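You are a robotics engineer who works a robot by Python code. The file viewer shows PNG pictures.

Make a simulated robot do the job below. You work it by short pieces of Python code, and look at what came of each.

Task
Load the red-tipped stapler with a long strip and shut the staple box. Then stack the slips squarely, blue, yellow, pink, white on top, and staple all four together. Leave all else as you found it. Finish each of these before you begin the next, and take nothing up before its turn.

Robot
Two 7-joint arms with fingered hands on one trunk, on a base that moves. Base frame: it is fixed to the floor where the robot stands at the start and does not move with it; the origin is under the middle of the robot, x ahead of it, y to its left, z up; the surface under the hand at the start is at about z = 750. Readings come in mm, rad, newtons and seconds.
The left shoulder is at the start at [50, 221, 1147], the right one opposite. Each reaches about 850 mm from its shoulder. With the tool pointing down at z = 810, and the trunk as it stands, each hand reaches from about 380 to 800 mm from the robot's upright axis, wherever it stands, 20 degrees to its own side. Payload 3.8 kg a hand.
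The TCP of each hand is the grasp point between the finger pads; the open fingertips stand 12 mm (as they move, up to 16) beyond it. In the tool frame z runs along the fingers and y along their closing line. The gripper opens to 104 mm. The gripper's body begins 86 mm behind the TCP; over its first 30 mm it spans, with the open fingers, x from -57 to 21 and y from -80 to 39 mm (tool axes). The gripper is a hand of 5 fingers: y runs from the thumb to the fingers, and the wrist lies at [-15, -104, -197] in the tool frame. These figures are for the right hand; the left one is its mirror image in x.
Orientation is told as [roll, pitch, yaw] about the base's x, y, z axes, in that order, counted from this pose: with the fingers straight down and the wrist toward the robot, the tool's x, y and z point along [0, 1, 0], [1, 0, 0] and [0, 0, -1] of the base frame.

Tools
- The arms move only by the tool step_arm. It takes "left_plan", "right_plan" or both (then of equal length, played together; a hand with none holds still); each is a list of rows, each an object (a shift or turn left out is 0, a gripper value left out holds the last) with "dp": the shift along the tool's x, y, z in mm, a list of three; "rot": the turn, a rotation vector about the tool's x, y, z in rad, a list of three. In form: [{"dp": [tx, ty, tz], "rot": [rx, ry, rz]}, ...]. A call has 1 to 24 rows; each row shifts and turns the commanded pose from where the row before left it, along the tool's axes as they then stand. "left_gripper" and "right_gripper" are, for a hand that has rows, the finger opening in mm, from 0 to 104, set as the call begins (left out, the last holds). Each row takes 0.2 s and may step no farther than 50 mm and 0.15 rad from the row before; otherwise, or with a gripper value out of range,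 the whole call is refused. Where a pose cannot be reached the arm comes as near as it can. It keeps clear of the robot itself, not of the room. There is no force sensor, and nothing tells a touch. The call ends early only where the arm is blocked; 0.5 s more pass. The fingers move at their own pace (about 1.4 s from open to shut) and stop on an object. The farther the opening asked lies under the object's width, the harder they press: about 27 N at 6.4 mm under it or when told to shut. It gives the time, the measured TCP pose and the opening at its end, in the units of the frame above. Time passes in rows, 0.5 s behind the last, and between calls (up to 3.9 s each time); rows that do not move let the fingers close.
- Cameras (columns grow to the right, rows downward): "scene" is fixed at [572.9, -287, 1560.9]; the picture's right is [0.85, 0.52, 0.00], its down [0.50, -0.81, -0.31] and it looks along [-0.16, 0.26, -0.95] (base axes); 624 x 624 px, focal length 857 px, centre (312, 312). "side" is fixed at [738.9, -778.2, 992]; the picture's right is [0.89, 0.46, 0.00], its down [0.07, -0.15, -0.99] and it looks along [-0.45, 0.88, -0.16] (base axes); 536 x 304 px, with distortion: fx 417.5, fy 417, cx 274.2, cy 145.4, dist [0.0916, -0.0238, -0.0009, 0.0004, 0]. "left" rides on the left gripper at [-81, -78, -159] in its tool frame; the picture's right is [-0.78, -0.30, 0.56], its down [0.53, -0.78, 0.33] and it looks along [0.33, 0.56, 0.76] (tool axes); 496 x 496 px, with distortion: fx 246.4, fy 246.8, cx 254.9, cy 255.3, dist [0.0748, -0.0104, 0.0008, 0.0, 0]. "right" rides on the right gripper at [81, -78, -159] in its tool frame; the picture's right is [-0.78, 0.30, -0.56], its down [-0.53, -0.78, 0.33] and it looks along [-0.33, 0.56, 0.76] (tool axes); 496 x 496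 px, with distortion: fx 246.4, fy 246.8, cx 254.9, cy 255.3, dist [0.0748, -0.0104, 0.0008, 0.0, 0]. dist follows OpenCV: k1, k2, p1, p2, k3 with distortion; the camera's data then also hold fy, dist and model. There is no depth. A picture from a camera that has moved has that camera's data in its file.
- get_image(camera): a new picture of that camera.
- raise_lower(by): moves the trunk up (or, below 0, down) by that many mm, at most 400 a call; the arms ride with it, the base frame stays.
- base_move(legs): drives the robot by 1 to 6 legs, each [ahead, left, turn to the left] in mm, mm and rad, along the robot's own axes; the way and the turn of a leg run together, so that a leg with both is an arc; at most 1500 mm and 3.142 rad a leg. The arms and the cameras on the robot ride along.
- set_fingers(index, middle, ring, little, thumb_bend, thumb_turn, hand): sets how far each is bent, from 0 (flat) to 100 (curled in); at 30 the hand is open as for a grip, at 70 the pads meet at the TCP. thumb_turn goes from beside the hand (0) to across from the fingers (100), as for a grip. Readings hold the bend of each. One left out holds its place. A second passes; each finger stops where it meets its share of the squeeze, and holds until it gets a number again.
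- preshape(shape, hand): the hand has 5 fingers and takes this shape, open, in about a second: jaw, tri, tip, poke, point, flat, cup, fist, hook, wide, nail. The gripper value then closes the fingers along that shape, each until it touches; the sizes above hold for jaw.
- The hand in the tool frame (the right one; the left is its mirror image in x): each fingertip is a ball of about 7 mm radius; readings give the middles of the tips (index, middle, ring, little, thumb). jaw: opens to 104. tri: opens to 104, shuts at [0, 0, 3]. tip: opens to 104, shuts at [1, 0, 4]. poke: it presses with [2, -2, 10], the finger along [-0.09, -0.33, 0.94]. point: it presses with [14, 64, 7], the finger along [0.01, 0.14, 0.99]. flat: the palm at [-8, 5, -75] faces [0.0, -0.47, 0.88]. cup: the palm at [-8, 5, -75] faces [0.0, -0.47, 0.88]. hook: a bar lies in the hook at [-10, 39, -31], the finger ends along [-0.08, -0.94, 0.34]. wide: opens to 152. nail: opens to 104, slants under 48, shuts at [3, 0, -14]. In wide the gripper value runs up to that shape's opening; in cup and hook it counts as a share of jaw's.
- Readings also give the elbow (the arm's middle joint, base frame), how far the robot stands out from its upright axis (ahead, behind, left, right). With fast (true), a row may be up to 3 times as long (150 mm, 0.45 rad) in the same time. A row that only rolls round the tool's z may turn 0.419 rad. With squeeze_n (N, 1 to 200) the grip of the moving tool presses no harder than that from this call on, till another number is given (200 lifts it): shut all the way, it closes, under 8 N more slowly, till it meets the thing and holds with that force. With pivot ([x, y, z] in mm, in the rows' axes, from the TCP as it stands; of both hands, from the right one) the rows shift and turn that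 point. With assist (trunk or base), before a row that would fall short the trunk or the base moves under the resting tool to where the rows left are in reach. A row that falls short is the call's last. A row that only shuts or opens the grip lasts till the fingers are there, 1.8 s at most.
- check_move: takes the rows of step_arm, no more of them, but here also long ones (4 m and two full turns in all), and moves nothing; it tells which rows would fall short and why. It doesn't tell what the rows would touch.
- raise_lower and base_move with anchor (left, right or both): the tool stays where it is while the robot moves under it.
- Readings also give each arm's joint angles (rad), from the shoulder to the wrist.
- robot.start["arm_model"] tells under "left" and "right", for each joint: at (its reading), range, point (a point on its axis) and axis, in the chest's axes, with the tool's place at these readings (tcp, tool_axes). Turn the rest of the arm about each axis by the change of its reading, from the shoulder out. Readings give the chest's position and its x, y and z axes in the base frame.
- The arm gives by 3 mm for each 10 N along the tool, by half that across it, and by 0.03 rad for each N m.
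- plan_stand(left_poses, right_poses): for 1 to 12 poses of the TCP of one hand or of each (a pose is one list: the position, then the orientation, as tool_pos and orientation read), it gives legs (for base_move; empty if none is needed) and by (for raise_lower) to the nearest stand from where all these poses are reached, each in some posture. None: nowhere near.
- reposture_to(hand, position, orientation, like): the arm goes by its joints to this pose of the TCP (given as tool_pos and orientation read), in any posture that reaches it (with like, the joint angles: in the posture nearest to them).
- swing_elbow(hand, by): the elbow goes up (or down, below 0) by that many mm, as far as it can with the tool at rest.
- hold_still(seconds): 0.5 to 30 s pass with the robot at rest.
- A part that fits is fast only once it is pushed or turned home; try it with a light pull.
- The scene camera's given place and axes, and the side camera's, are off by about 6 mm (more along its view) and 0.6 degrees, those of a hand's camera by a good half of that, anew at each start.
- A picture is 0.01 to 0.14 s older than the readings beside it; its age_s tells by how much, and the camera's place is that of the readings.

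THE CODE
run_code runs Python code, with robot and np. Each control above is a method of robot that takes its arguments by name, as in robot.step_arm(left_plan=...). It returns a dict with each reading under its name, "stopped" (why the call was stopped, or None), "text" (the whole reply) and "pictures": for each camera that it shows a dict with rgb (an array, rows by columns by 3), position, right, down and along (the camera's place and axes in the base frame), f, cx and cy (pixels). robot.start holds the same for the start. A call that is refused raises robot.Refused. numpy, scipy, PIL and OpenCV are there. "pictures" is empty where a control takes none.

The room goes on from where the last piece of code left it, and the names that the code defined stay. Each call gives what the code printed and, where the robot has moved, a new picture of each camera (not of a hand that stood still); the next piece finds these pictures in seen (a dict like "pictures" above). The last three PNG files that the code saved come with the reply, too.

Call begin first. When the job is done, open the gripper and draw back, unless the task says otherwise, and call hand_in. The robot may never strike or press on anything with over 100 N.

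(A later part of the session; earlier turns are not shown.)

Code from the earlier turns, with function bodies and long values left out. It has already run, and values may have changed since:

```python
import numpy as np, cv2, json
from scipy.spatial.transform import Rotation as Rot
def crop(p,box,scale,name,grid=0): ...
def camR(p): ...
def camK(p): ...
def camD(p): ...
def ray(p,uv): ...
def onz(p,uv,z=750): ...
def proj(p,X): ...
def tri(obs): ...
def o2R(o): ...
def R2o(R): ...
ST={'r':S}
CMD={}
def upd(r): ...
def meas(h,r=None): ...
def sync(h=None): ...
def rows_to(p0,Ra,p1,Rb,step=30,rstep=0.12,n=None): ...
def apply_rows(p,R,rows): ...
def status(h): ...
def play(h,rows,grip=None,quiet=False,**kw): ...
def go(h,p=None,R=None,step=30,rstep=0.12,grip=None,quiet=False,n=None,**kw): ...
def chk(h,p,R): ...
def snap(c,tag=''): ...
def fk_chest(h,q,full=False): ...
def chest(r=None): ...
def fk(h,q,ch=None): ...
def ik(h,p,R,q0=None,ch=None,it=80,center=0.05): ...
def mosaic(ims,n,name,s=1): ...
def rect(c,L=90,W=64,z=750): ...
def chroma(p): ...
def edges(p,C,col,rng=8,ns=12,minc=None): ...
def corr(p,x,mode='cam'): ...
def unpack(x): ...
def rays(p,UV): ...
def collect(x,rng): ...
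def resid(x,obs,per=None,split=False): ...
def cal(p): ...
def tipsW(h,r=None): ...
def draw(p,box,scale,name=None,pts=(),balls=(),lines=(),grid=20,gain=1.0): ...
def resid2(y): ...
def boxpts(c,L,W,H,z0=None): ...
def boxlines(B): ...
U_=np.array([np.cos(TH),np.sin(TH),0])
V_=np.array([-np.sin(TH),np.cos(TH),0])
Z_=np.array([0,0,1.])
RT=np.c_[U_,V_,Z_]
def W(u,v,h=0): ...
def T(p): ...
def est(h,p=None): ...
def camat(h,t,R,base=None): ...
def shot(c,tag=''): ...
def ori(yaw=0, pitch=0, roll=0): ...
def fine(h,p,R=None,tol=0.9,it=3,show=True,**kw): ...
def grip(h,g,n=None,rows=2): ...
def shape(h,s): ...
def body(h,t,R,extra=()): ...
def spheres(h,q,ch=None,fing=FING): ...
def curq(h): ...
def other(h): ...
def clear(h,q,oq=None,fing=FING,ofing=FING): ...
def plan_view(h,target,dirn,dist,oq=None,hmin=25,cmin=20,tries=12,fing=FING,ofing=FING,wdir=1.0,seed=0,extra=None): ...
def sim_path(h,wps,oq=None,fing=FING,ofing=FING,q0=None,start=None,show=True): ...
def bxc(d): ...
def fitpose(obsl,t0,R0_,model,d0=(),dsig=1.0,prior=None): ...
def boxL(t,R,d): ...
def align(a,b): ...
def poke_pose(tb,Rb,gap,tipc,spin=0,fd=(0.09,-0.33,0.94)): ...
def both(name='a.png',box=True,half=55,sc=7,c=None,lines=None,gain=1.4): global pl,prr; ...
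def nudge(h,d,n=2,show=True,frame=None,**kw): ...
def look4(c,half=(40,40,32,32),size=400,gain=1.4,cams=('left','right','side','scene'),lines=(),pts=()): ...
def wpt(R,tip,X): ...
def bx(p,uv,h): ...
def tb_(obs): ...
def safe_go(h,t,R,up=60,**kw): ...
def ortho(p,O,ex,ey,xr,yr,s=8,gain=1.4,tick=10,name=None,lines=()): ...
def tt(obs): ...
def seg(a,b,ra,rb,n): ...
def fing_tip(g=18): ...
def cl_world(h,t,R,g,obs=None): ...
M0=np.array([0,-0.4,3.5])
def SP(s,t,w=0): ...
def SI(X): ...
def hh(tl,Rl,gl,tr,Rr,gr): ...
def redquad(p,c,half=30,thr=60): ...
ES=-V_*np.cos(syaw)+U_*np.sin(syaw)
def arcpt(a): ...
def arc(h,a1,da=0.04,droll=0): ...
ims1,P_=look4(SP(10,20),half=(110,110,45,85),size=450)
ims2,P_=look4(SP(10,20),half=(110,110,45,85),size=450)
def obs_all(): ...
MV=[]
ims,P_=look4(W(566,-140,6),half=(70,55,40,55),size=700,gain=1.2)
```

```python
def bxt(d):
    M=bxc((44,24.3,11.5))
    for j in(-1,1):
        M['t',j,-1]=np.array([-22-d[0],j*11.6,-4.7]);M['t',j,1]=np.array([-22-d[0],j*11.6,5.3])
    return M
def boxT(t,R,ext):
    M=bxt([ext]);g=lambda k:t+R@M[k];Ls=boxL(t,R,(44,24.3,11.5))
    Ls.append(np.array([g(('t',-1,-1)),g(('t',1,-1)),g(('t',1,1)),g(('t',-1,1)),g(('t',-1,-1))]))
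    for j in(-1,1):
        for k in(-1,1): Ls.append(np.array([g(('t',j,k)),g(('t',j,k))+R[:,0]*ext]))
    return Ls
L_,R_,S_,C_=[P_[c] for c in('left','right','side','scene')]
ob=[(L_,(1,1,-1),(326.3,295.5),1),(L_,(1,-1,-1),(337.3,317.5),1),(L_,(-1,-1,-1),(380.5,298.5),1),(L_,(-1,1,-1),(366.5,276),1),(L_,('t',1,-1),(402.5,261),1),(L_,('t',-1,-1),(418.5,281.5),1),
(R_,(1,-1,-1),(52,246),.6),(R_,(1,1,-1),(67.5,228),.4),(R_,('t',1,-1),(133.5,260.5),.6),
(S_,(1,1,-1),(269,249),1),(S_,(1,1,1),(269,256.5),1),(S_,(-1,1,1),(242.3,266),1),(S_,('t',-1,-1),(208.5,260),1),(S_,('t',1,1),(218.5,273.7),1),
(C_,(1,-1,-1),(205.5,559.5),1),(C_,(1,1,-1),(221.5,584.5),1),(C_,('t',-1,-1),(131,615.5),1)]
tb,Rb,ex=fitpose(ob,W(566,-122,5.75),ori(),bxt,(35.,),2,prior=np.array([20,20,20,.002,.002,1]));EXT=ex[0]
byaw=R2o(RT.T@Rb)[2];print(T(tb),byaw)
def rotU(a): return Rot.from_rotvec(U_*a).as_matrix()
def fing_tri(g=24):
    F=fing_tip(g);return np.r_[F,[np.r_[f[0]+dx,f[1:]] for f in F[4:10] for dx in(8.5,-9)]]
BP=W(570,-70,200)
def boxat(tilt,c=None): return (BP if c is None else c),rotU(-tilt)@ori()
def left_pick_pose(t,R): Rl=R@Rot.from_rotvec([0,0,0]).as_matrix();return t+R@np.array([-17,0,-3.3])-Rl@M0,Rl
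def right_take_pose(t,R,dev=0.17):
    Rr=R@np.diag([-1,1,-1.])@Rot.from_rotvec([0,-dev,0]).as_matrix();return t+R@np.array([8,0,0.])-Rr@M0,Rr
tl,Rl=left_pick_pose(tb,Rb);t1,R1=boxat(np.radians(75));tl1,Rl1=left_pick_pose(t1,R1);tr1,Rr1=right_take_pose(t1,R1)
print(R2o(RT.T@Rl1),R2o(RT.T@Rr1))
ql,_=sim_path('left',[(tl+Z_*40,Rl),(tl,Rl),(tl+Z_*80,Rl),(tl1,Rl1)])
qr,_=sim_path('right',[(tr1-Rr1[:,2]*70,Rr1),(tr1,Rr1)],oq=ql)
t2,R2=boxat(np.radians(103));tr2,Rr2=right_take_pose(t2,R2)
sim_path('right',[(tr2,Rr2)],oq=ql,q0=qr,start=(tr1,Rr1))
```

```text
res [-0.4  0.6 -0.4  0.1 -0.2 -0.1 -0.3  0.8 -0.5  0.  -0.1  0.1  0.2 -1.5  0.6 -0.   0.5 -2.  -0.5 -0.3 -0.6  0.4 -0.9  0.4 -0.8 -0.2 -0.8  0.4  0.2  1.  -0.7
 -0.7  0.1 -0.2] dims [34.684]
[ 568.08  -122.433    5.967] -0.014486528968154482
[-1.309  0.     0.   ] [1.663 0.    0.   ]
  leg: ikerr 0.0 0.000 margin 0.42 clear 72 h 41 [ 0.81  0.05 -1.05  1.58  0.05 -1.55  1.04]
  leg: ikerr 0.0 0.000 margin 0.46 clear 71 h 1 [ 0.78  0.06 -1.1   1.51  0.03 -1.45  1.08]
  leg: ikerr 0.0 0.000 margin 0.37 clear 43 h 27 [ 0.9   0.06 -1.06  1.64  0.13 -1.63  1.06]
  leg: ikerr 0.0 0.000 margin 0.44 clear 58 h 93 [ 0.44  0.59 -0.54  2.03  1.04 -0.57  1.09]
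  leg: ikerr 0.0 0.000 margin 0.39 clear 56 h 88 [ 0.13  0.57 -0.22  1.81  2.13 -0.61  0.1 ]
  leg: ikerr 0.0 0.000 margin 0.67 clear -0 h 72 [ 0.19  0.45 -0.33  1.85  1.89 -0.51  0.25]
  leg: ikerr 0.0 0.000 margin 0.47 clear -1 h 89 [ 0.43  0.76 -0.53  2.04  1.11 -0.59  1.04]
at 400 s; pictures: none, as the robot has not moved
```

```python
go('right',W(520,-340,170),ori(0,0,0.9),quiet=True)
shape('right','tri');grip('right',42,200)
tl,Rl=left_pick_pose(tb,Rb);tl=tl+Z_*0.3
go('left',tl+Z_*30,Rl,quiet=True);fine('left',tl+Z_*12,step=10,it=1,tol=1.2);fine('left',tl,step=4,it=2)
p=shot('left');print((p['B'][[0,4]]-tb)@Rb)
grip('left',0,6,rows=6);p=shot('left');print((p['B'][[0,4]]-tb)@Rb)
go('left',CMD['left'][0]+Z_*30,step=6)
ims,P_=look4(tb+Z_*30-Rb[:,0]*15,half=(65,55,40,55),size=600,gain=1.3,lines=boxT(tb+Z_*30,Rb,EXT));mosaic(ims,2,'a.png')
```

```text
right gap 42.2 tips [[9.9, 28.3, 3.4], [-9.4, 28.6, 3.9], [-25.2, -7.3, -55.2], [-35.8, -7.8, -61.5], [-0.4, -29.8, 2.4]] bend [54.0, 54.0, 95.0, 96.0, 54.0, 100.0]
left at [ 568.305 -139.194   24.737] err [ 0.073  0.244 -0.329] 0.005 k 1 gap 39.5 q [ 0.74  0.03 -1.03  1.53 -0.02 -1.49  1.02]
left at [ 569.283 -140.424   13.059] err [ 1.05  -0.986 -0.007] 0.004 k 2 gap 40.9 q [ 0.73  0.02 -1.04  1.5  -0.03 -1.45  1.03]
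[[-17.684  30.066  -3.512]
 [-17.842 -27.135  -4.975]]
left gap 20.3 tips [[0.4, 16.4, 4.2], [7.7, -3.1, -57.6], [25.4, -5.9, -63.7], [36.2, -6.0, -69.5], [0.1, -19.3, 2.4]] bend [63.0, 99.0, 100.0, 100.0, 61.0, 100.0]
[[-17.434  17.861  -2.841]
 [-17.843 -17.839  -4.627]]
left t 412.9 pos [ 472.5 -348.5  793.3] ori [ 0.003  0.001 -0.405] err [ 1.146 -1.864  0.734] [ 0.003 -0.     0.003] gap 20.3 q [ 0.77  0.02 -1.03  1.56  0.   -1.52  1.01] stop None
at 413 s; pictures: scene, right, left, side, a.png
```

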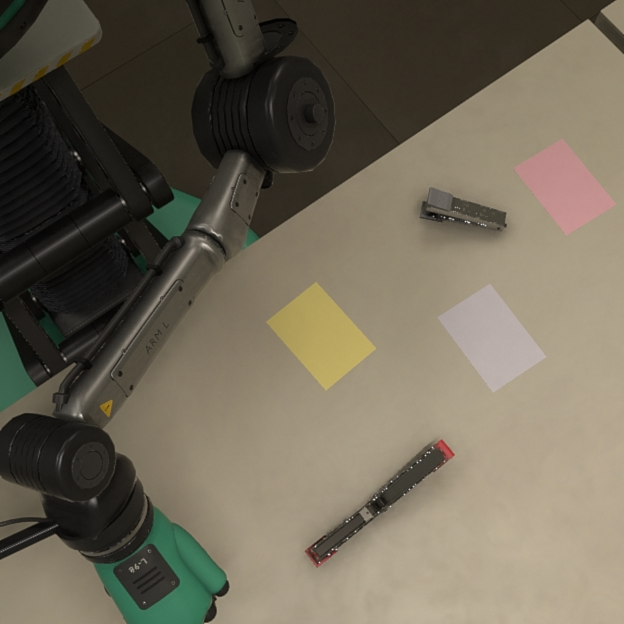

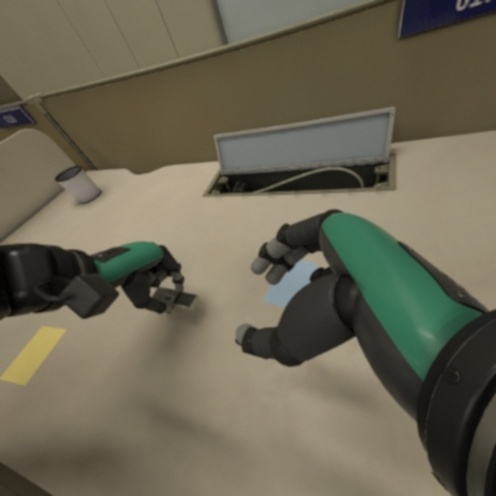

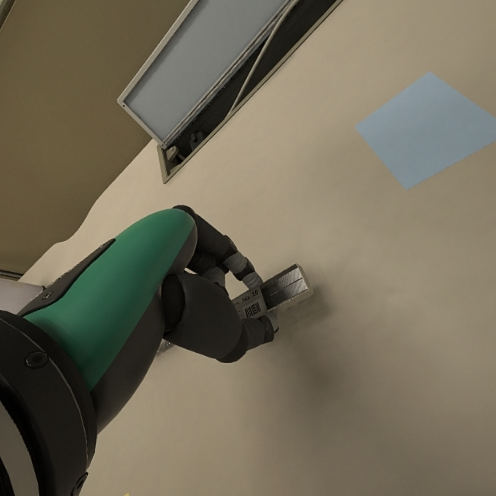

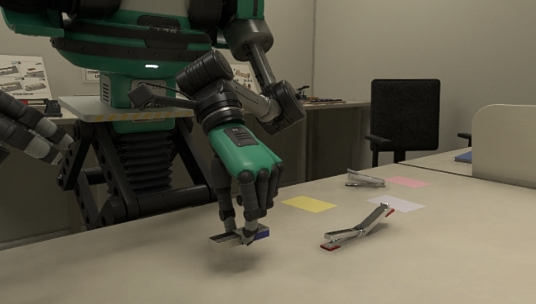

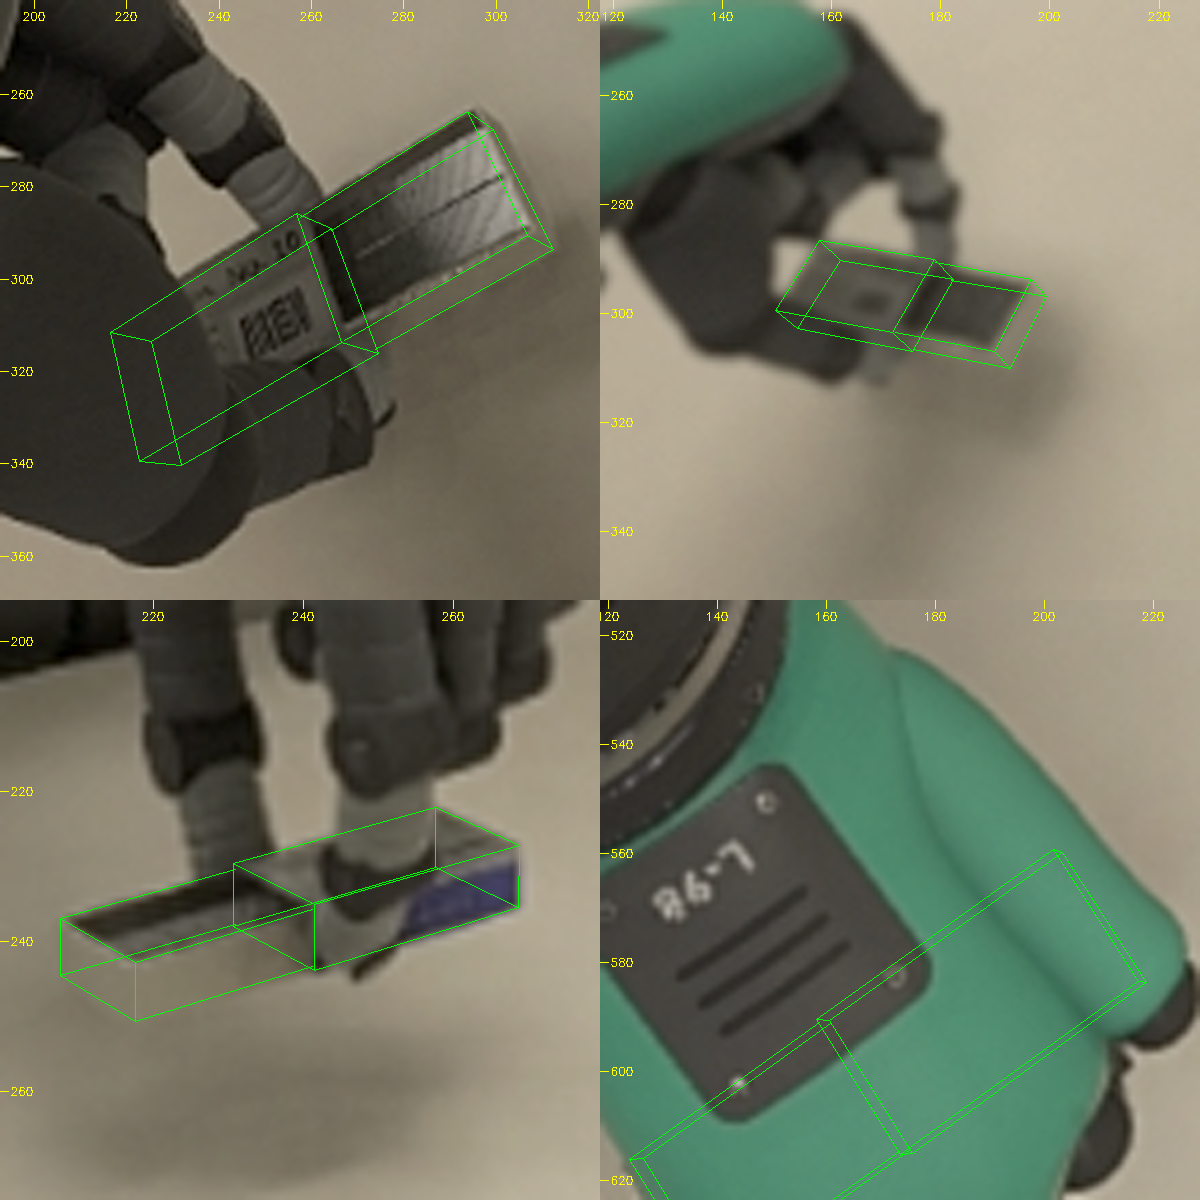

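```python
tL,RL=P_['left']['est'];BIL=(RL.T@(tb+Z_*30-tL),RL.T@Rb)
def hand_for(BI,t,R): Rh=R@BI[1].T;return t-Rh@BI[0],Rh
t1,R1=boxat(np.radians(72));tl1,Rl1=hand_for(BIL,t1,R1)
go('left',CMD['left'][0]+Z_*70+V_*40,step=15,quiet=True)
fine('left',tl1,Rl1,step=12,rstep=0.06,it=1,tol=2)
tr1,Rr1=right_take_pose(t1,R1)
sim_path('right',[(tr1-Rr1[:,2]*60,Rr1)])
go('right',tr1-Rr1[:,2]*110,Rr1,quiet=True);fine('right',tr1-Rr1[:,2]*40,step=15,it=1,tol=2)
tL,RL=est('left');tb,Rb=tL+RL@BIL[0],RL@BIL[1]
ims,P_=look4(tb-Rb[:,0]*15,half=(65,65,40,55),size=650,gain=1.4,lines=boxT(tb,Rb,EXT));mosaic(ims,2,'a.png')
```

```text
left at [573.207 -68.357 220.441] err [1.048 0.778 0.785] 0.002 k 1 gap 20.3 q [ 0.33  0.33 -0.34  2.04  0.95 -0.86  0.91]
  leg: ikerr 31.3 0.248 margin 0.03 clear 48 h 86 [ 0.15  0.56 -0.26  1.79  2.24 -0.58  0.01]
right at [ 527.894 -285.896  155.119] err [ -42.506 -175.319  -31.023] 0.689 k 0 gap 41.4 q [ 1.17  1.58 -1.51  1.97  2.88 -0.37 -0.45]
at 423 s; pictures: scene, right, left, side, a.png
```

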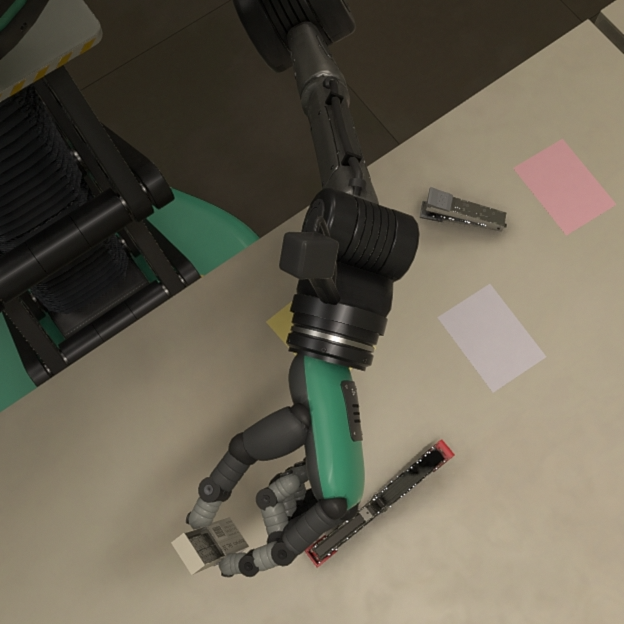

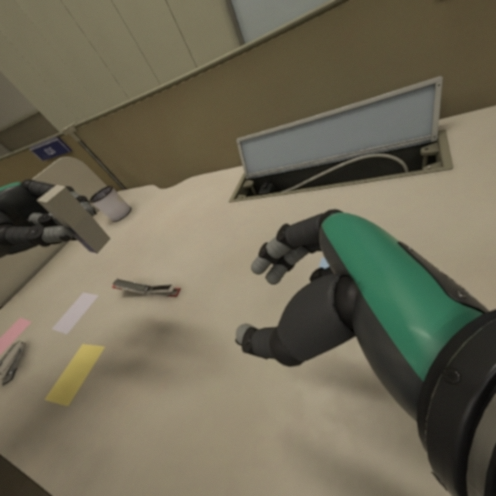

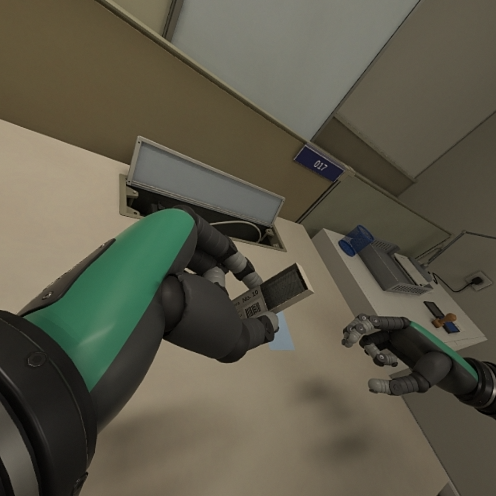

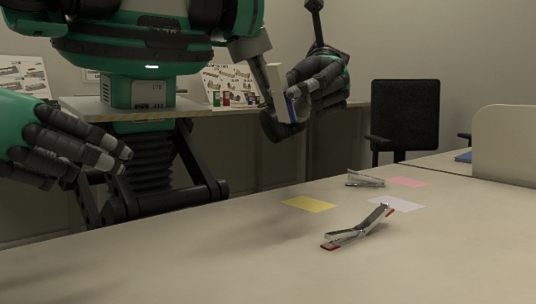

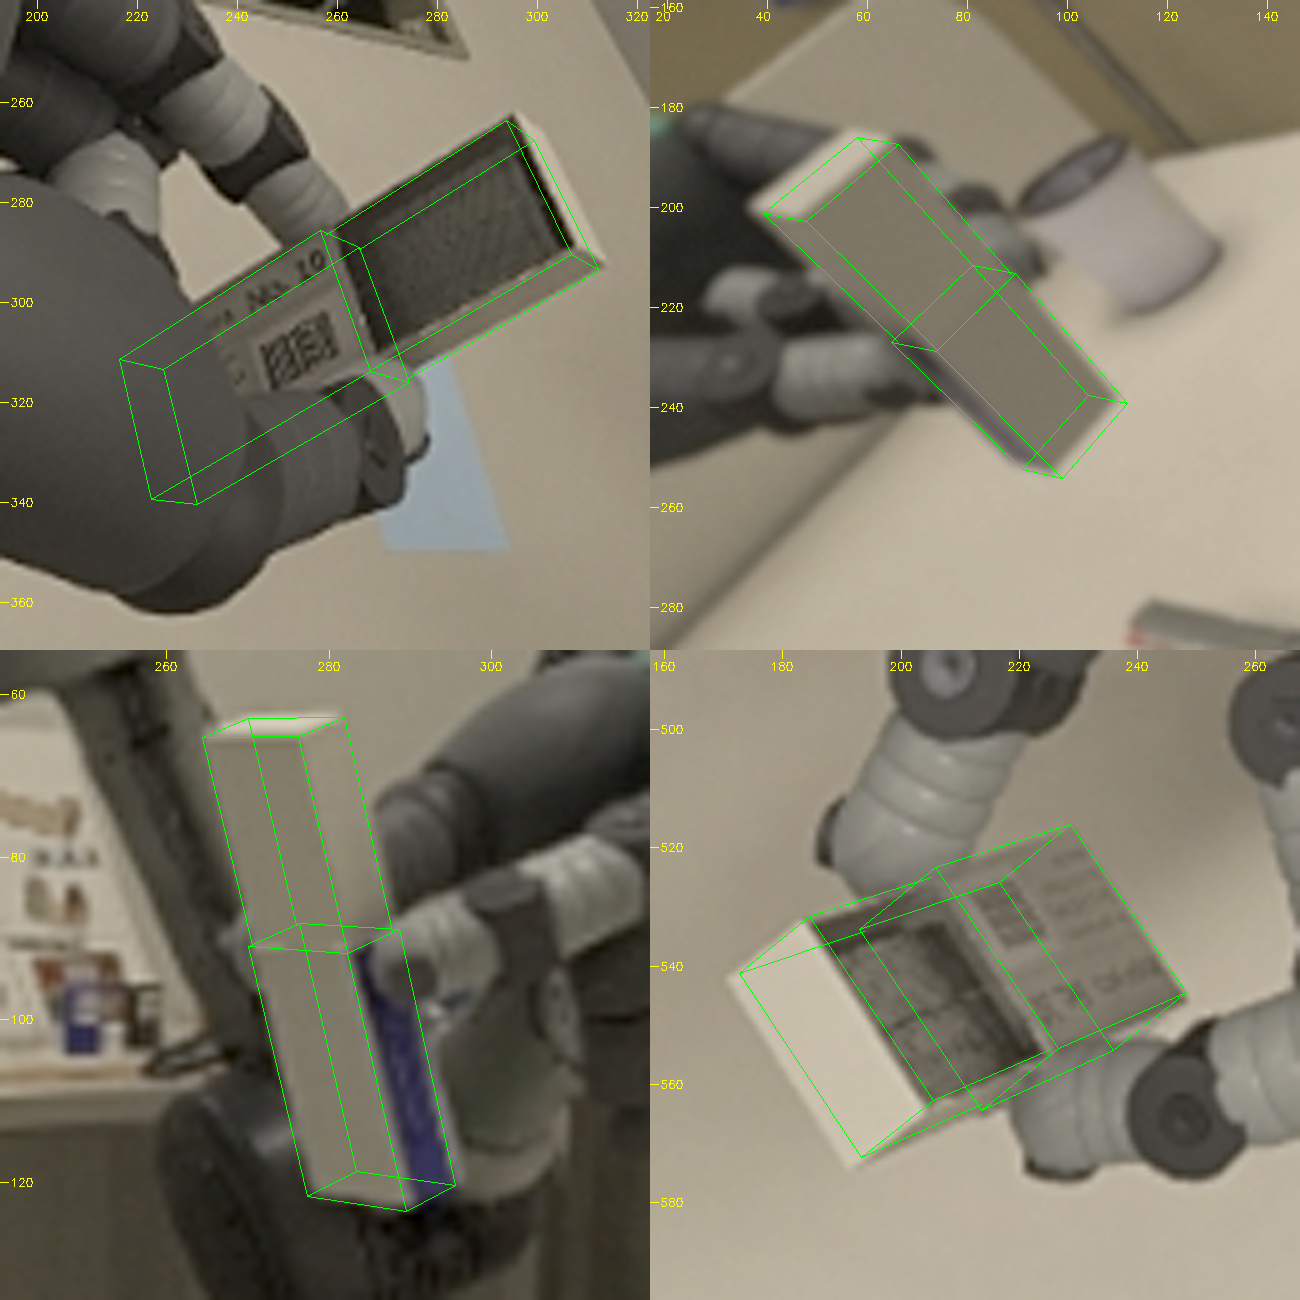

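```python
def play(h,rows,grip=None,quiet=False,lim=14,**kw):
    for i in range(0,len(rows),24):
        a={h+'_plan':rows[i:i+24]}
        if grip is not None and i==0: a[h+'_gripper']=float(grip)
        r=upd(robot.step_arm(**a,**kw))
        CMD[h]=apply_rows(*CMD[h],rows[i:i+24])
        p,R=meas(h);short=('out of reach' in r['text']) or np.linalg.norm(p-CMD[h][0])>lim or np.linalg.norm(Rot.from_matrix(R@CMD[h][1].T).as_rotvec())>0.12
        if r['stopped'] or short:
            print('STOPPED/SHORT',r['stopped'],[l for l in r['text'].split('\n') if 'reach' in l]); status(h); sync(h); raise RuntimeError('move fell short')
    if not quiet: status(h)
    return r
sync('right');print(T(np.array(ST['r']['right_elbow'])))
r=upd(robot.swing_elbow(hand='right',by=-170));sync('right');print(T(np.array(r['right_elbow'])),curq('right'))
tr1,Rr1=right_take_pose(tb,Rb)
q,res=sim_path('right',[(tr1-Rr1[:,2]*110,Rr1),(tr1-Rr1[:,2]*40,Rr1)]);print(chk('right',tr1-Rr1[:,2]*110,Rr1)[:200])
```

```text
[ 145.626 -564.179  387.7  ]
[ 145.626 -564.179  387.7  ] [ 1.173  1.58  -1.506  1.976  2.88  -0.37  -0.454]
  leg: ikerr 30.9 0.251 margin 0.03 clear 96 h 85 [ 0.12  0.65 -0.21  1.72  2.4  -0.67 -0.08]
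  leg: ikerr 0.0 0.000 margin 0.62 clear 30 h 76 [ 0.15  0.48 -0.25  1.8   2.1  -0.59  0.1 ]
right hand would fall short: row 1, 2, 3 (row 1: joint 5 at its end (1 is at the shoulder); short by 39.0 mm and 0.244 rad; another posture of the arm reaches the last pose; with assist the robot look
at 423 s; pictures: scene, side
```

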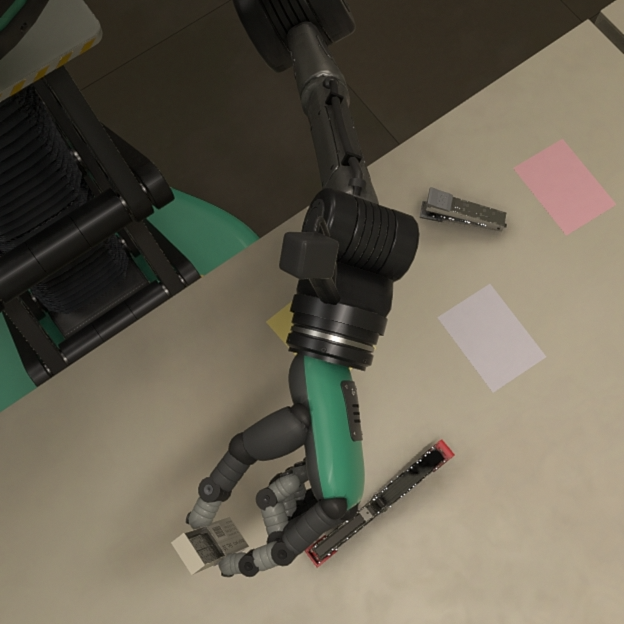

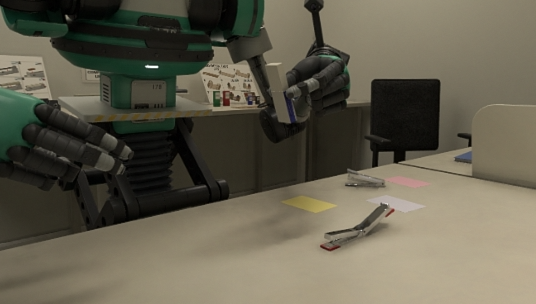

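```python
go('right',W(540,-270,200),ori(0,0,0.4))
r=upd(robot.swing_elbow(hand='right',by=-200));sync('right');print(T(np.array(r['right_elbow'])),curq('right'))
q,res=sim_path('right',[(tr1-Rr1[:,2]*110,Rr1),(tr1-Rr1[:,2]*40,Rr1)]);t=chk('right',tr1-Rr1[:,2]*110,Rr1);print(t[:200])
if t.startswith('every'):
    go('right',tr1-Rr1[:,2]*110,Rr1);print(T(np.array(ST['r']['right_elbow'])));fine('right',tr1-Rr1[:,2]*40,step=15,it=1,tol=2)
    tL,RL=est('left');tb,Rb=tL+RL@BIL[0],RL@BIL[1]
    ims,P_=look4(tb-Rb[:,0]*15,half=(65,65,40,55),size=650,gain=1.4,lines=boxT(tb,Rb,EXT));mosaic(ims,2,'a.png')
```

```text
right t 424.9 pos [ 396.3 -457.6  949.3] ori [ 0.402 -0.002 -0.393] err [ 1.077 -1.202 -0.2  ] [ 0.001 -0.003  0.   ] gap 41.4 q [ 1.31  1.48 -1.23  2.22  1.27 -0.82  0.96] stop None
[ 185.894 -461.386  187.9  ] [ 0.304  0.714  0.068  2.218  0.941 -1.485  0.607]
  leg: ikerr 0.0 0.000 margin 0.33 clear 96 h 53 [ 0.1   0.24  0.12  1.73  1.86 -0.99  0.19]
  leg: ikerr 0.0 0.000 margin 0.59 clear 31 h 49 [ 0.1   0.18 -0.03  1.8   1.74 -0.84  0.24]
every row is in reach
right fingertips at the last pose, as now bent (base frame): [[486.0, -392.0, 934.0], [487.0, -389.0, 916.0], [433.0, -428.0, 892.0], [430.0, -431.0, 880.0], [434.0, -370.0, 925.
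right t 430.5 pos [ 458.9 -381.7  924. ] ori [ 1.71   0.007 -0.39 ] err [ 0.305  2.597 -1.964] [-0.006  0.004  0.002] gap 41.4 q [ 0.11  0.19  0.14  1.73  1.8  -1.02  0.2 ] stop None
[ 138.91  -328.116  112.   ]
right at [ 570.87  -109.487  186.548] err [ 0.065  0.374 -0.12 ] 0.007 k 1 gap 41.4 q [ 0.1   0.22 -0.06  1.81  1.78 -0.79  0.22]
at 433 s; pictures: scene, right, side, a.png
```

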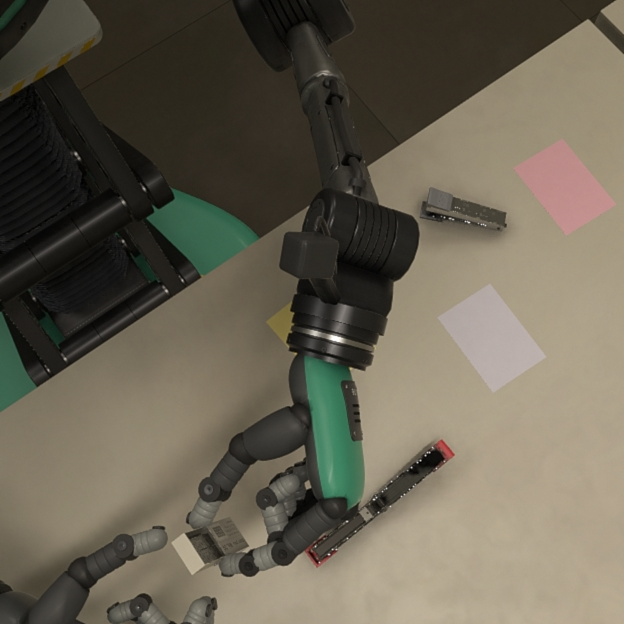

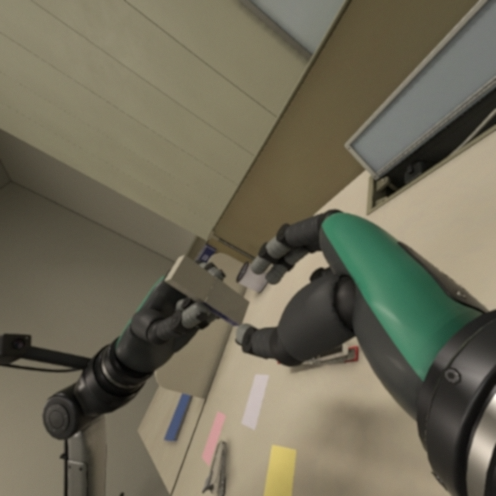

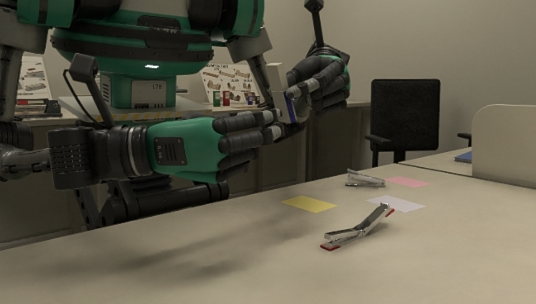

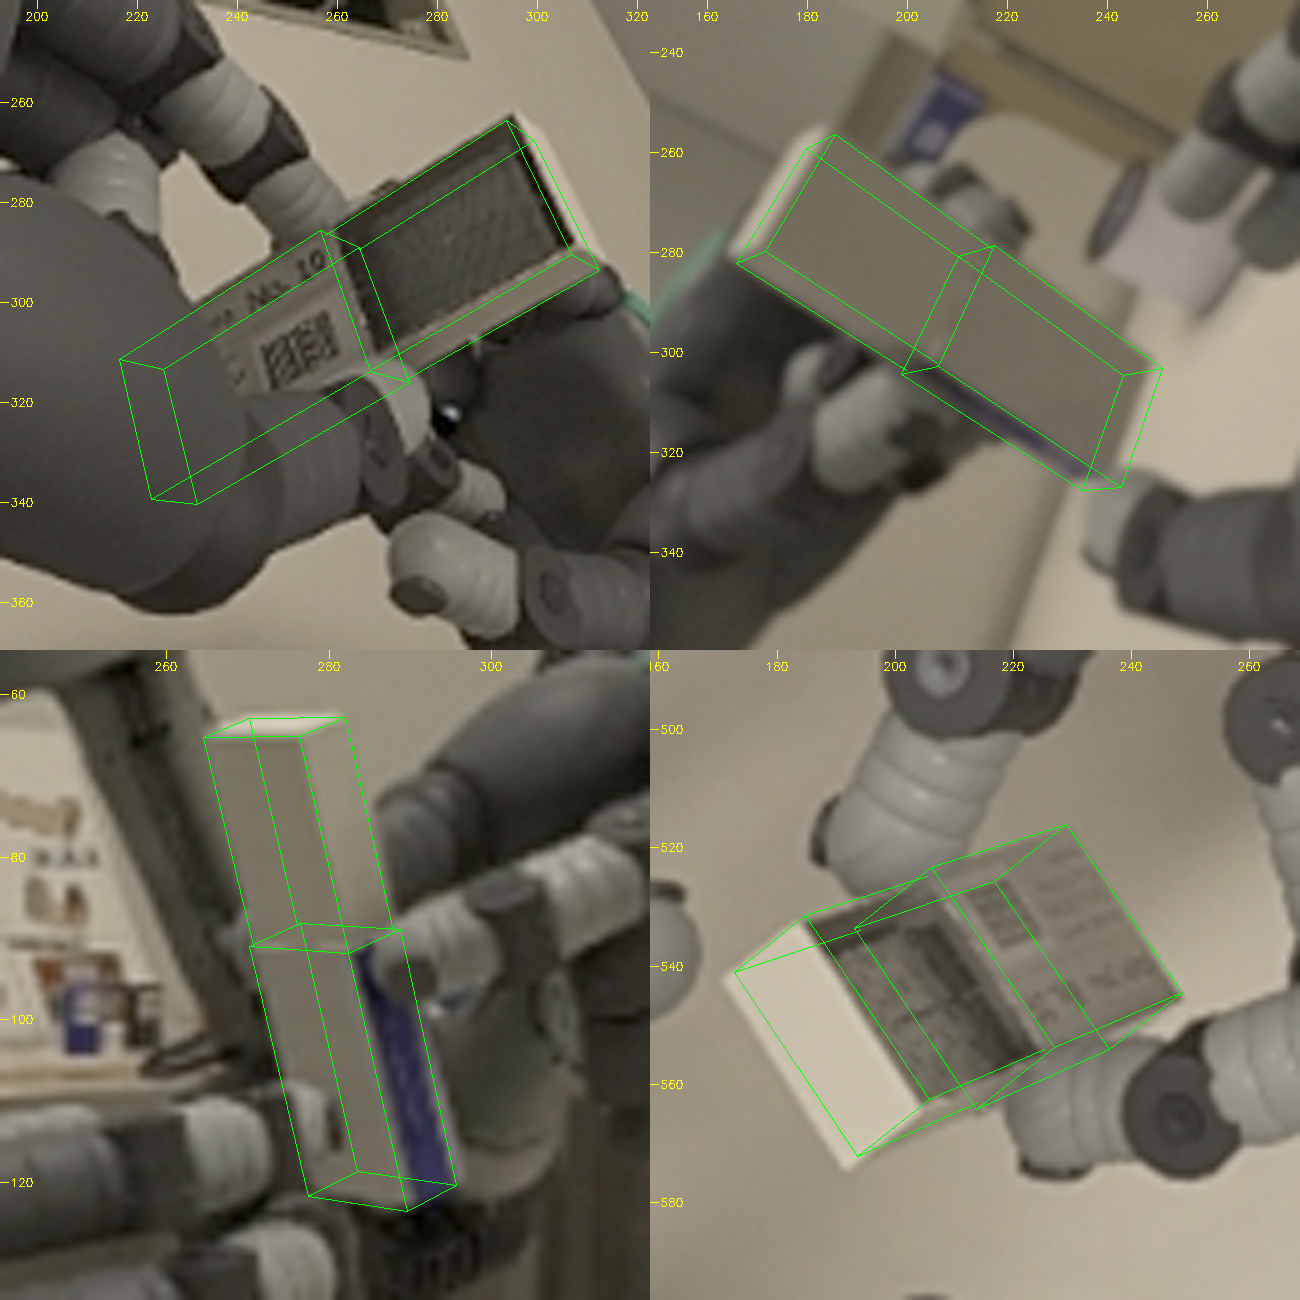

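```python
tb=tb-Rb[:,0]*0.8
tr1,Rr1=right_take_pose(tb,Rb);tr1=tr1+Rb[:,1]*1.5-Rb[:,0]*0.3
fine('right',tr1-Rr1[:,2]*12,Rr1,step=8,it=1,tol=1.2);fine('right',tr1,Rr1,step=4,it=2)
grip('right',30,200)
ims,P_=look4(tb-Rb[:,0]*5,half=(55,55,35,50),size=450);print((P_['right']['B'][[0,1,4]]-tb)@Rb,(P_['left']['B'][[0,4]]-tb)@Rb)
grip('right',0,6,rows=6)
ims2,P_=look4(tb-Rb[:,0]*5,half=(55,55,35,50),size=450);print((P_['right']['B'][[0,1,4]]-tb)@Rb,(P_['left']['B'][[0,4]]-tb)@Rb)
mosaic(ims+ims2,4,'a.png')
```

```text
right at [572.571 -81.973 191.405] err [ 0.26   0.351 -0.384] 0.007 k 0 gap 41.4 q [ 0.12  0.2  -0.12  1.82  1.72 -0.74  0.26]
right at [573.541 -70.799 194.545] err [ 1.244 -0.347  1.008] 0.003 k 2 gap 41.4 q [ 0.14  0.22 -0.17  1.82  1.74 -0.7   0.27]
right gap 29.5 tips [[8.8, 22.3, 4.3], [-9.4, 22.1, 3.9], [-25.2, -7.3, -55.2], [-37.1, -8.2, -62.3], [-0.2, -24.4, 2.8]] bend [58.0, 58.0, 95.0, 96.0, 59.0, 100.0]
[[ -2.068  25.587  -2.248]
 [ 15.796  25.44    1.255]
 [  6.719 -21.093   0.574]] [[-17.908  16.568  -2.505]
 [-17.794 -17.331  -3.937]]
right gap 18.2 tips [[8.5, 14.8, 4.7], [-7.5, 15.8, 4.2], [-25.1, -7.2, -63.2], [-36.8, -7.5, -68.2], [-0.7, -19.9, 3.7]] bend [63.0, 63.0, 100.0, 100.0, 62.0, 100.0]
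[[ -1.511  17.483  -2.659]
 [ 14.167  18.515   0.563]
 [  7.479 -17.201  -0.22 ]] [[-17.968  16.764  -2.5  ]
 [-19.253 -18.332  -3.521]]
at 440 s; pictures: scene, right, side, a.png
```

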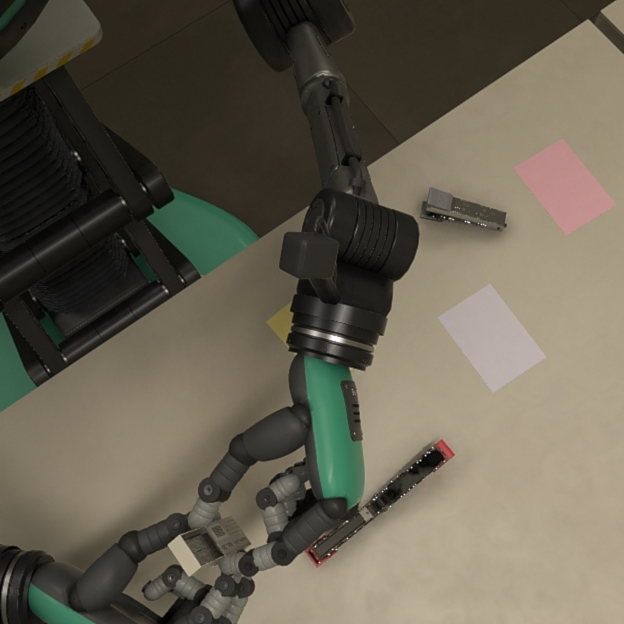

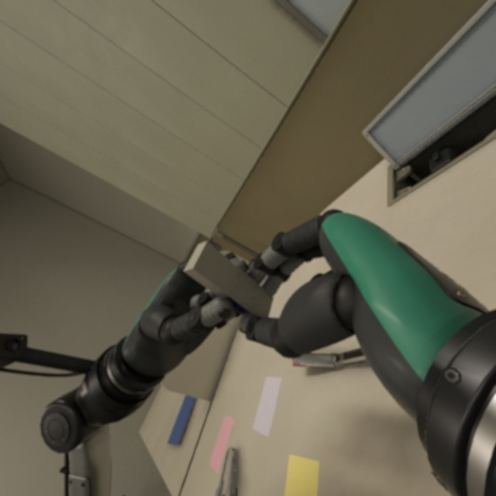

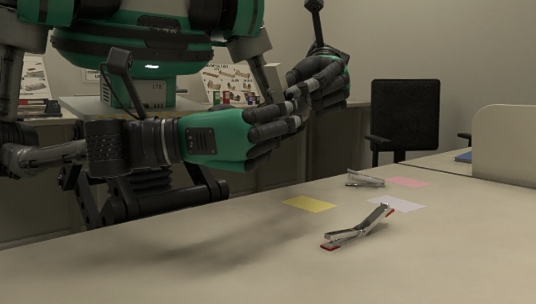

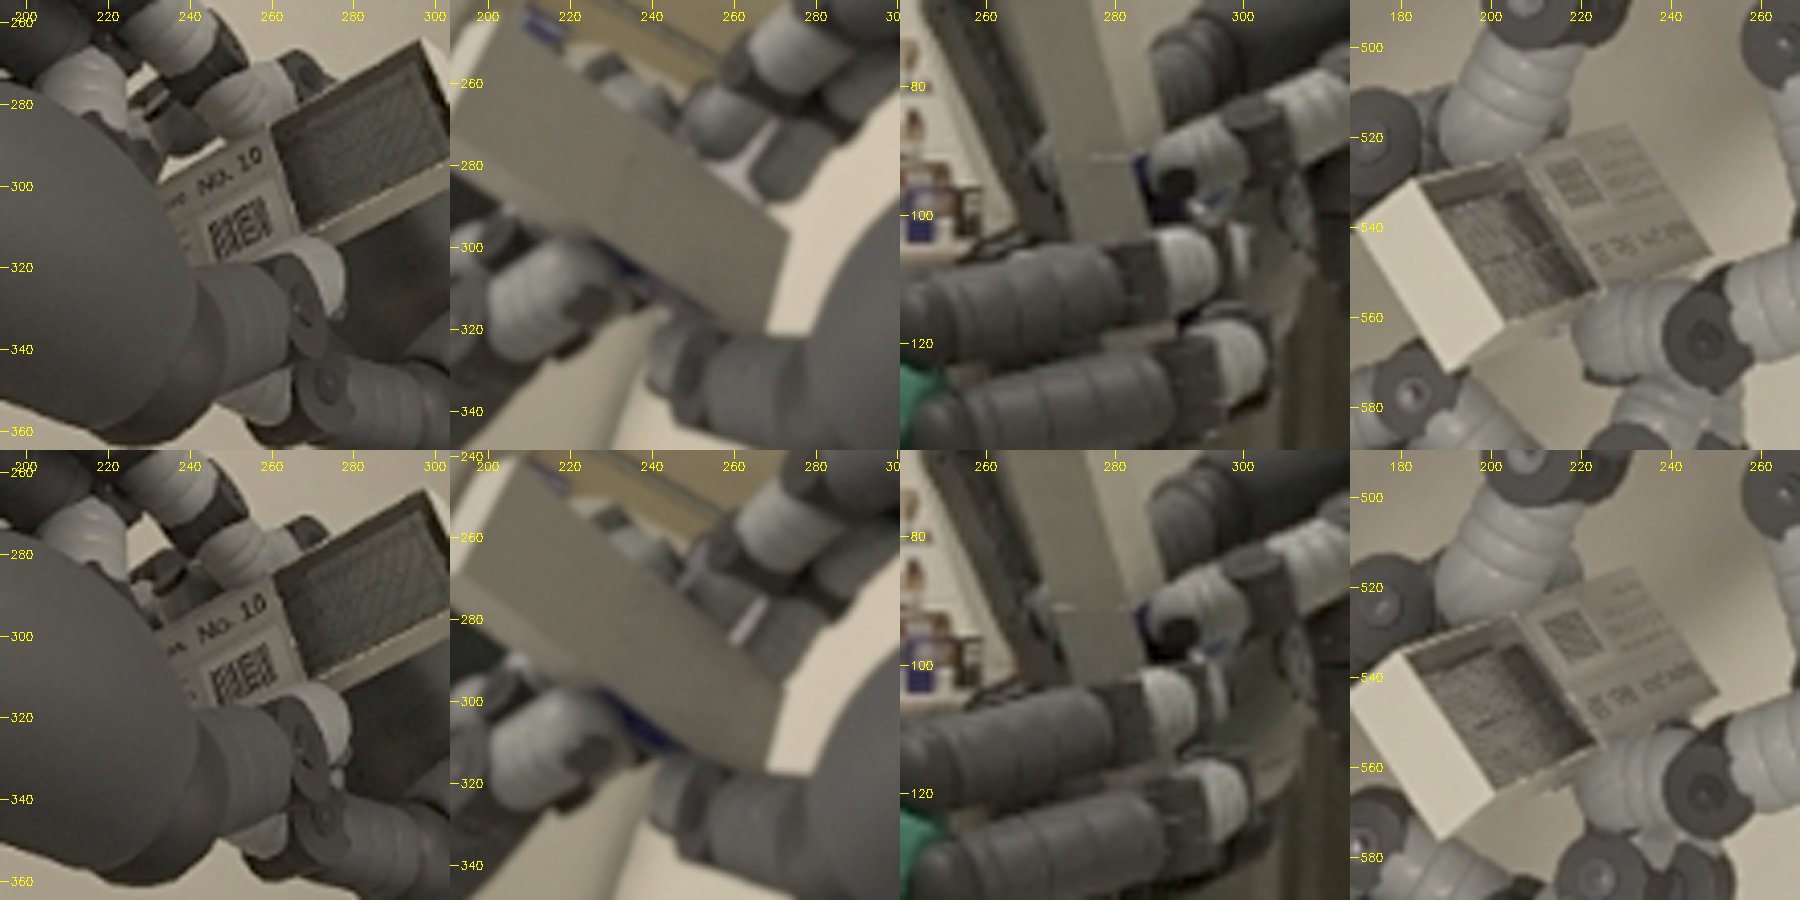

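```python
grip('left',42,rows=6)
go('left',CMD['left'][0]-CMD['left'][1][:,2]*35,step=8,quiet=True)
ims,P_=look4(tb-Rb[:,0]*15,half=(60,65,40,55),size=700,gain=1.4);mosaic(ims,2,'a.png');print((P_['right']['B'][[0,1,4]]-tb)@Rb)
```

```text
left gap 41.5 tips [[-0.4, 27.7, 3.8], [8.4, -4.4, -48.0], [25.5, -6.5, -55.2], [36.0, -8.3, -62.2], [-0.1, -29.2, 2.6]] bend [53.0, 93.0, 95.0, 96.0, 54.0, 100.0]
[[ -0.649  17.918  -1.531]
 [ 14.972  17.654   0.863]
 [  6.704 -17.868   0.422]]
at 444 s; pictures: scene, left, side, a.png
```

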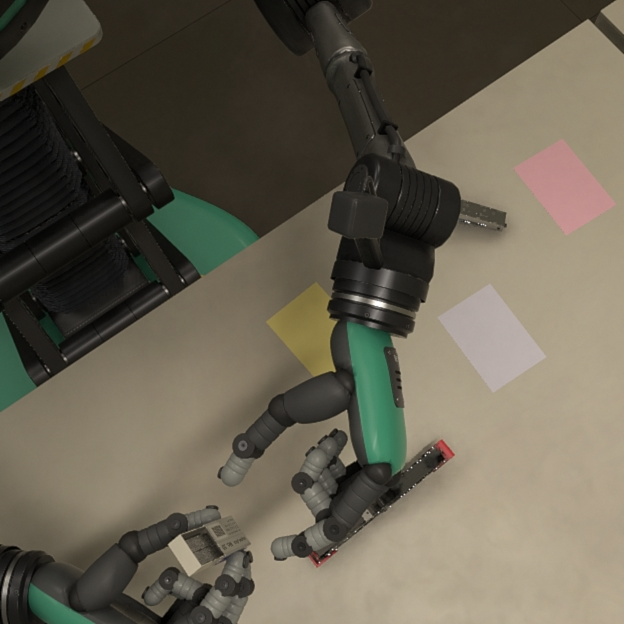

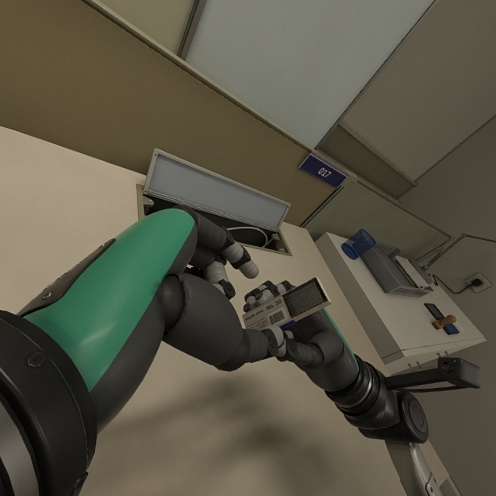

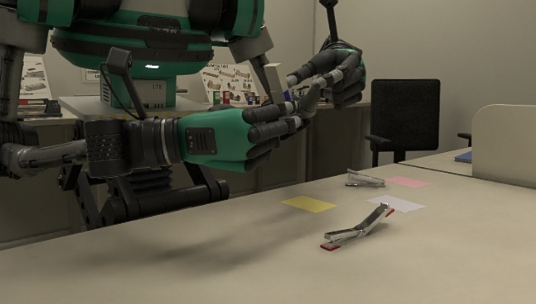

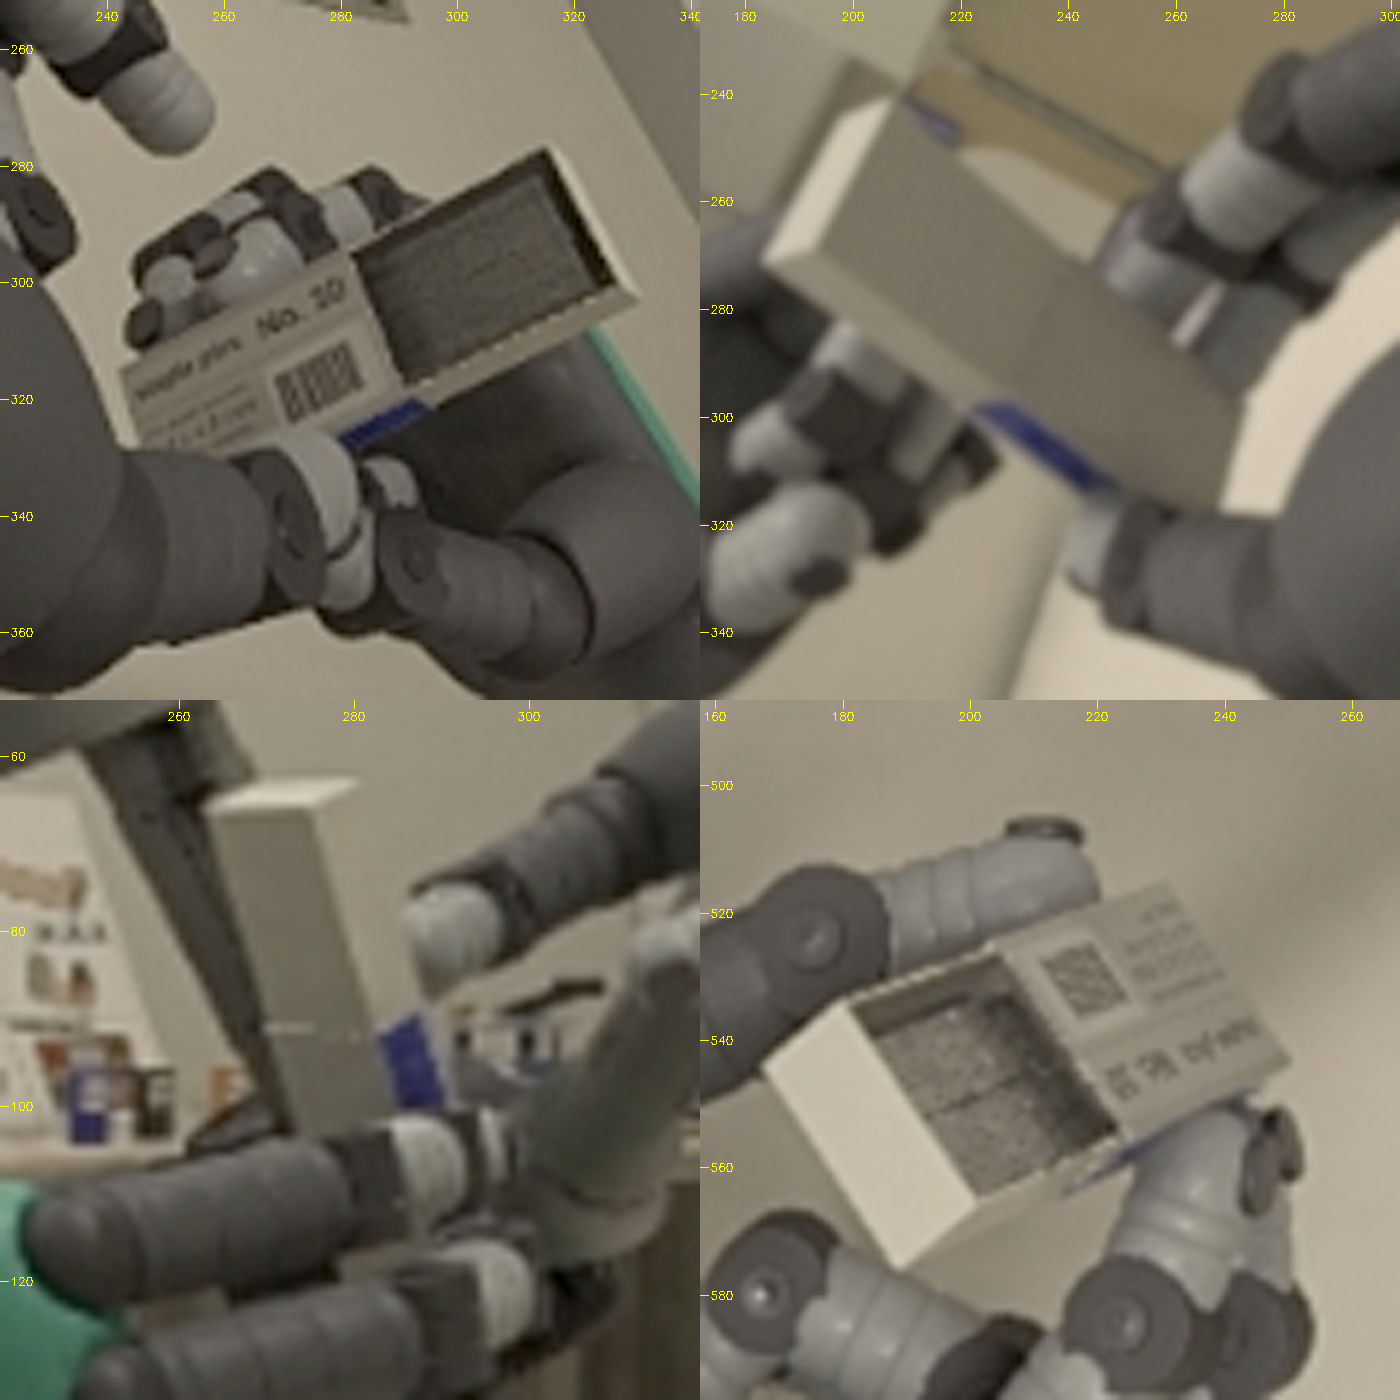

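```python
L_,R_,S_,C_=[P_[c] for c in('left','right','side','scene')]
ob=[(L_,(1,1,-1),(242,314.5),1),(L_,(-1,1,-1),(280.7,294.5),1),(L_,(-1,-1,1),(296,321.5),1),(L_,('t',1,-1),(315.5,276.3),1),(L_,('t',-1,-1),(327.5,300.5),1),(L_,('t',-1,1),(331.5,302.5),1),
(R_,('t',1,1),(208,241.5),.7),(R_,('t',-1,1),(193,269),.7),(R_,('t',-1,-1),(183,271),.7),(R_,(1,1,1),(273,297),.7),
(S_,('t',-1,1),(262.5,66),1),(S_,('t',1,1),(274.5,66),1),(S_,('t',1,-1),(280.7,63),1),
(C_,('t',-1,1),(167.3,544),.7),(C_,('t',1,1),(188.7,575.7),.7),(C_,('t',1,-1),(201,565.5),.7),(C_,('t',-1,-1),(180,533.7),.7),(C_,(1,-1,-1),(231,514.5),.7),(C_,(1,1,-1),(250.3,543),.7),(C_,(-1,-1,-1),(204,524),.7)]
tb,Rb,ex=fitpose(ob,tb,Rb,bxt,(EXT,),1);EXT=ex[0]
tR,RR=R_['est'];BIH=(RR.T@(tb-tR),RR.T@Rb);print(T(tb),R2o(RT.T@Rb),BIH[0],(R_['B'][[0,1,4]]-tb)@Rb)
go('left',CMD['left'][0]-CMD['left'][1][:,2]*40,step=15,quiet=True)
grip('left',12,200)
r=upd(robot.set_fingers(thumb_bend=30,hand='left'));r=upd(robot.hold_still(seconds=1));print(r['left_fingertips'])
```

```text
res [ 0.1  1.3  0.7 -0.1  0.7  0.6  0.5  0.8  1.   0.8  0.3  1.5 -0.2 -0.8  0.2 -1.1  1.3 -0.8  0.8 -0.2  0.4 -0.4  0.1 -0.6 -0.5 -0.6  1.4 -0.2  0.8 -0.4  0.3
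  0.2  0.6  0.5  0.6  0.   0.8  0.1  0.8  0.1] dims [34.172]
[571.045 -68.26  202.452] [-1.18  -0.003 -0.005] [ 7.443 -2.11   3.512] [[  0.208  17.309  -0.182]
 [ 15.603  16.904   3.374]
 [  7.038 -18.538   2.44 ]]
left gap 11.4 tips [[-0.9, 12.2, 4.1], [8.4, -4.4, -48.0], [25.5, -6.5, -55.2], [36.0, -8.3, -62.2], [0.6, -14.5, 3.1]] bend [65.0, 93.0, 95.0, 96.0, 66.0, 100.0]
[[-0.9, 12.2, 4.1], [8.4, -4.4, -48.0], [23.6, -7.3, -55.3], [36.0, -8.3, -62.2], [7.1, -58.7, 0.9]]
at 448 s; pictures: scene, left, side
```

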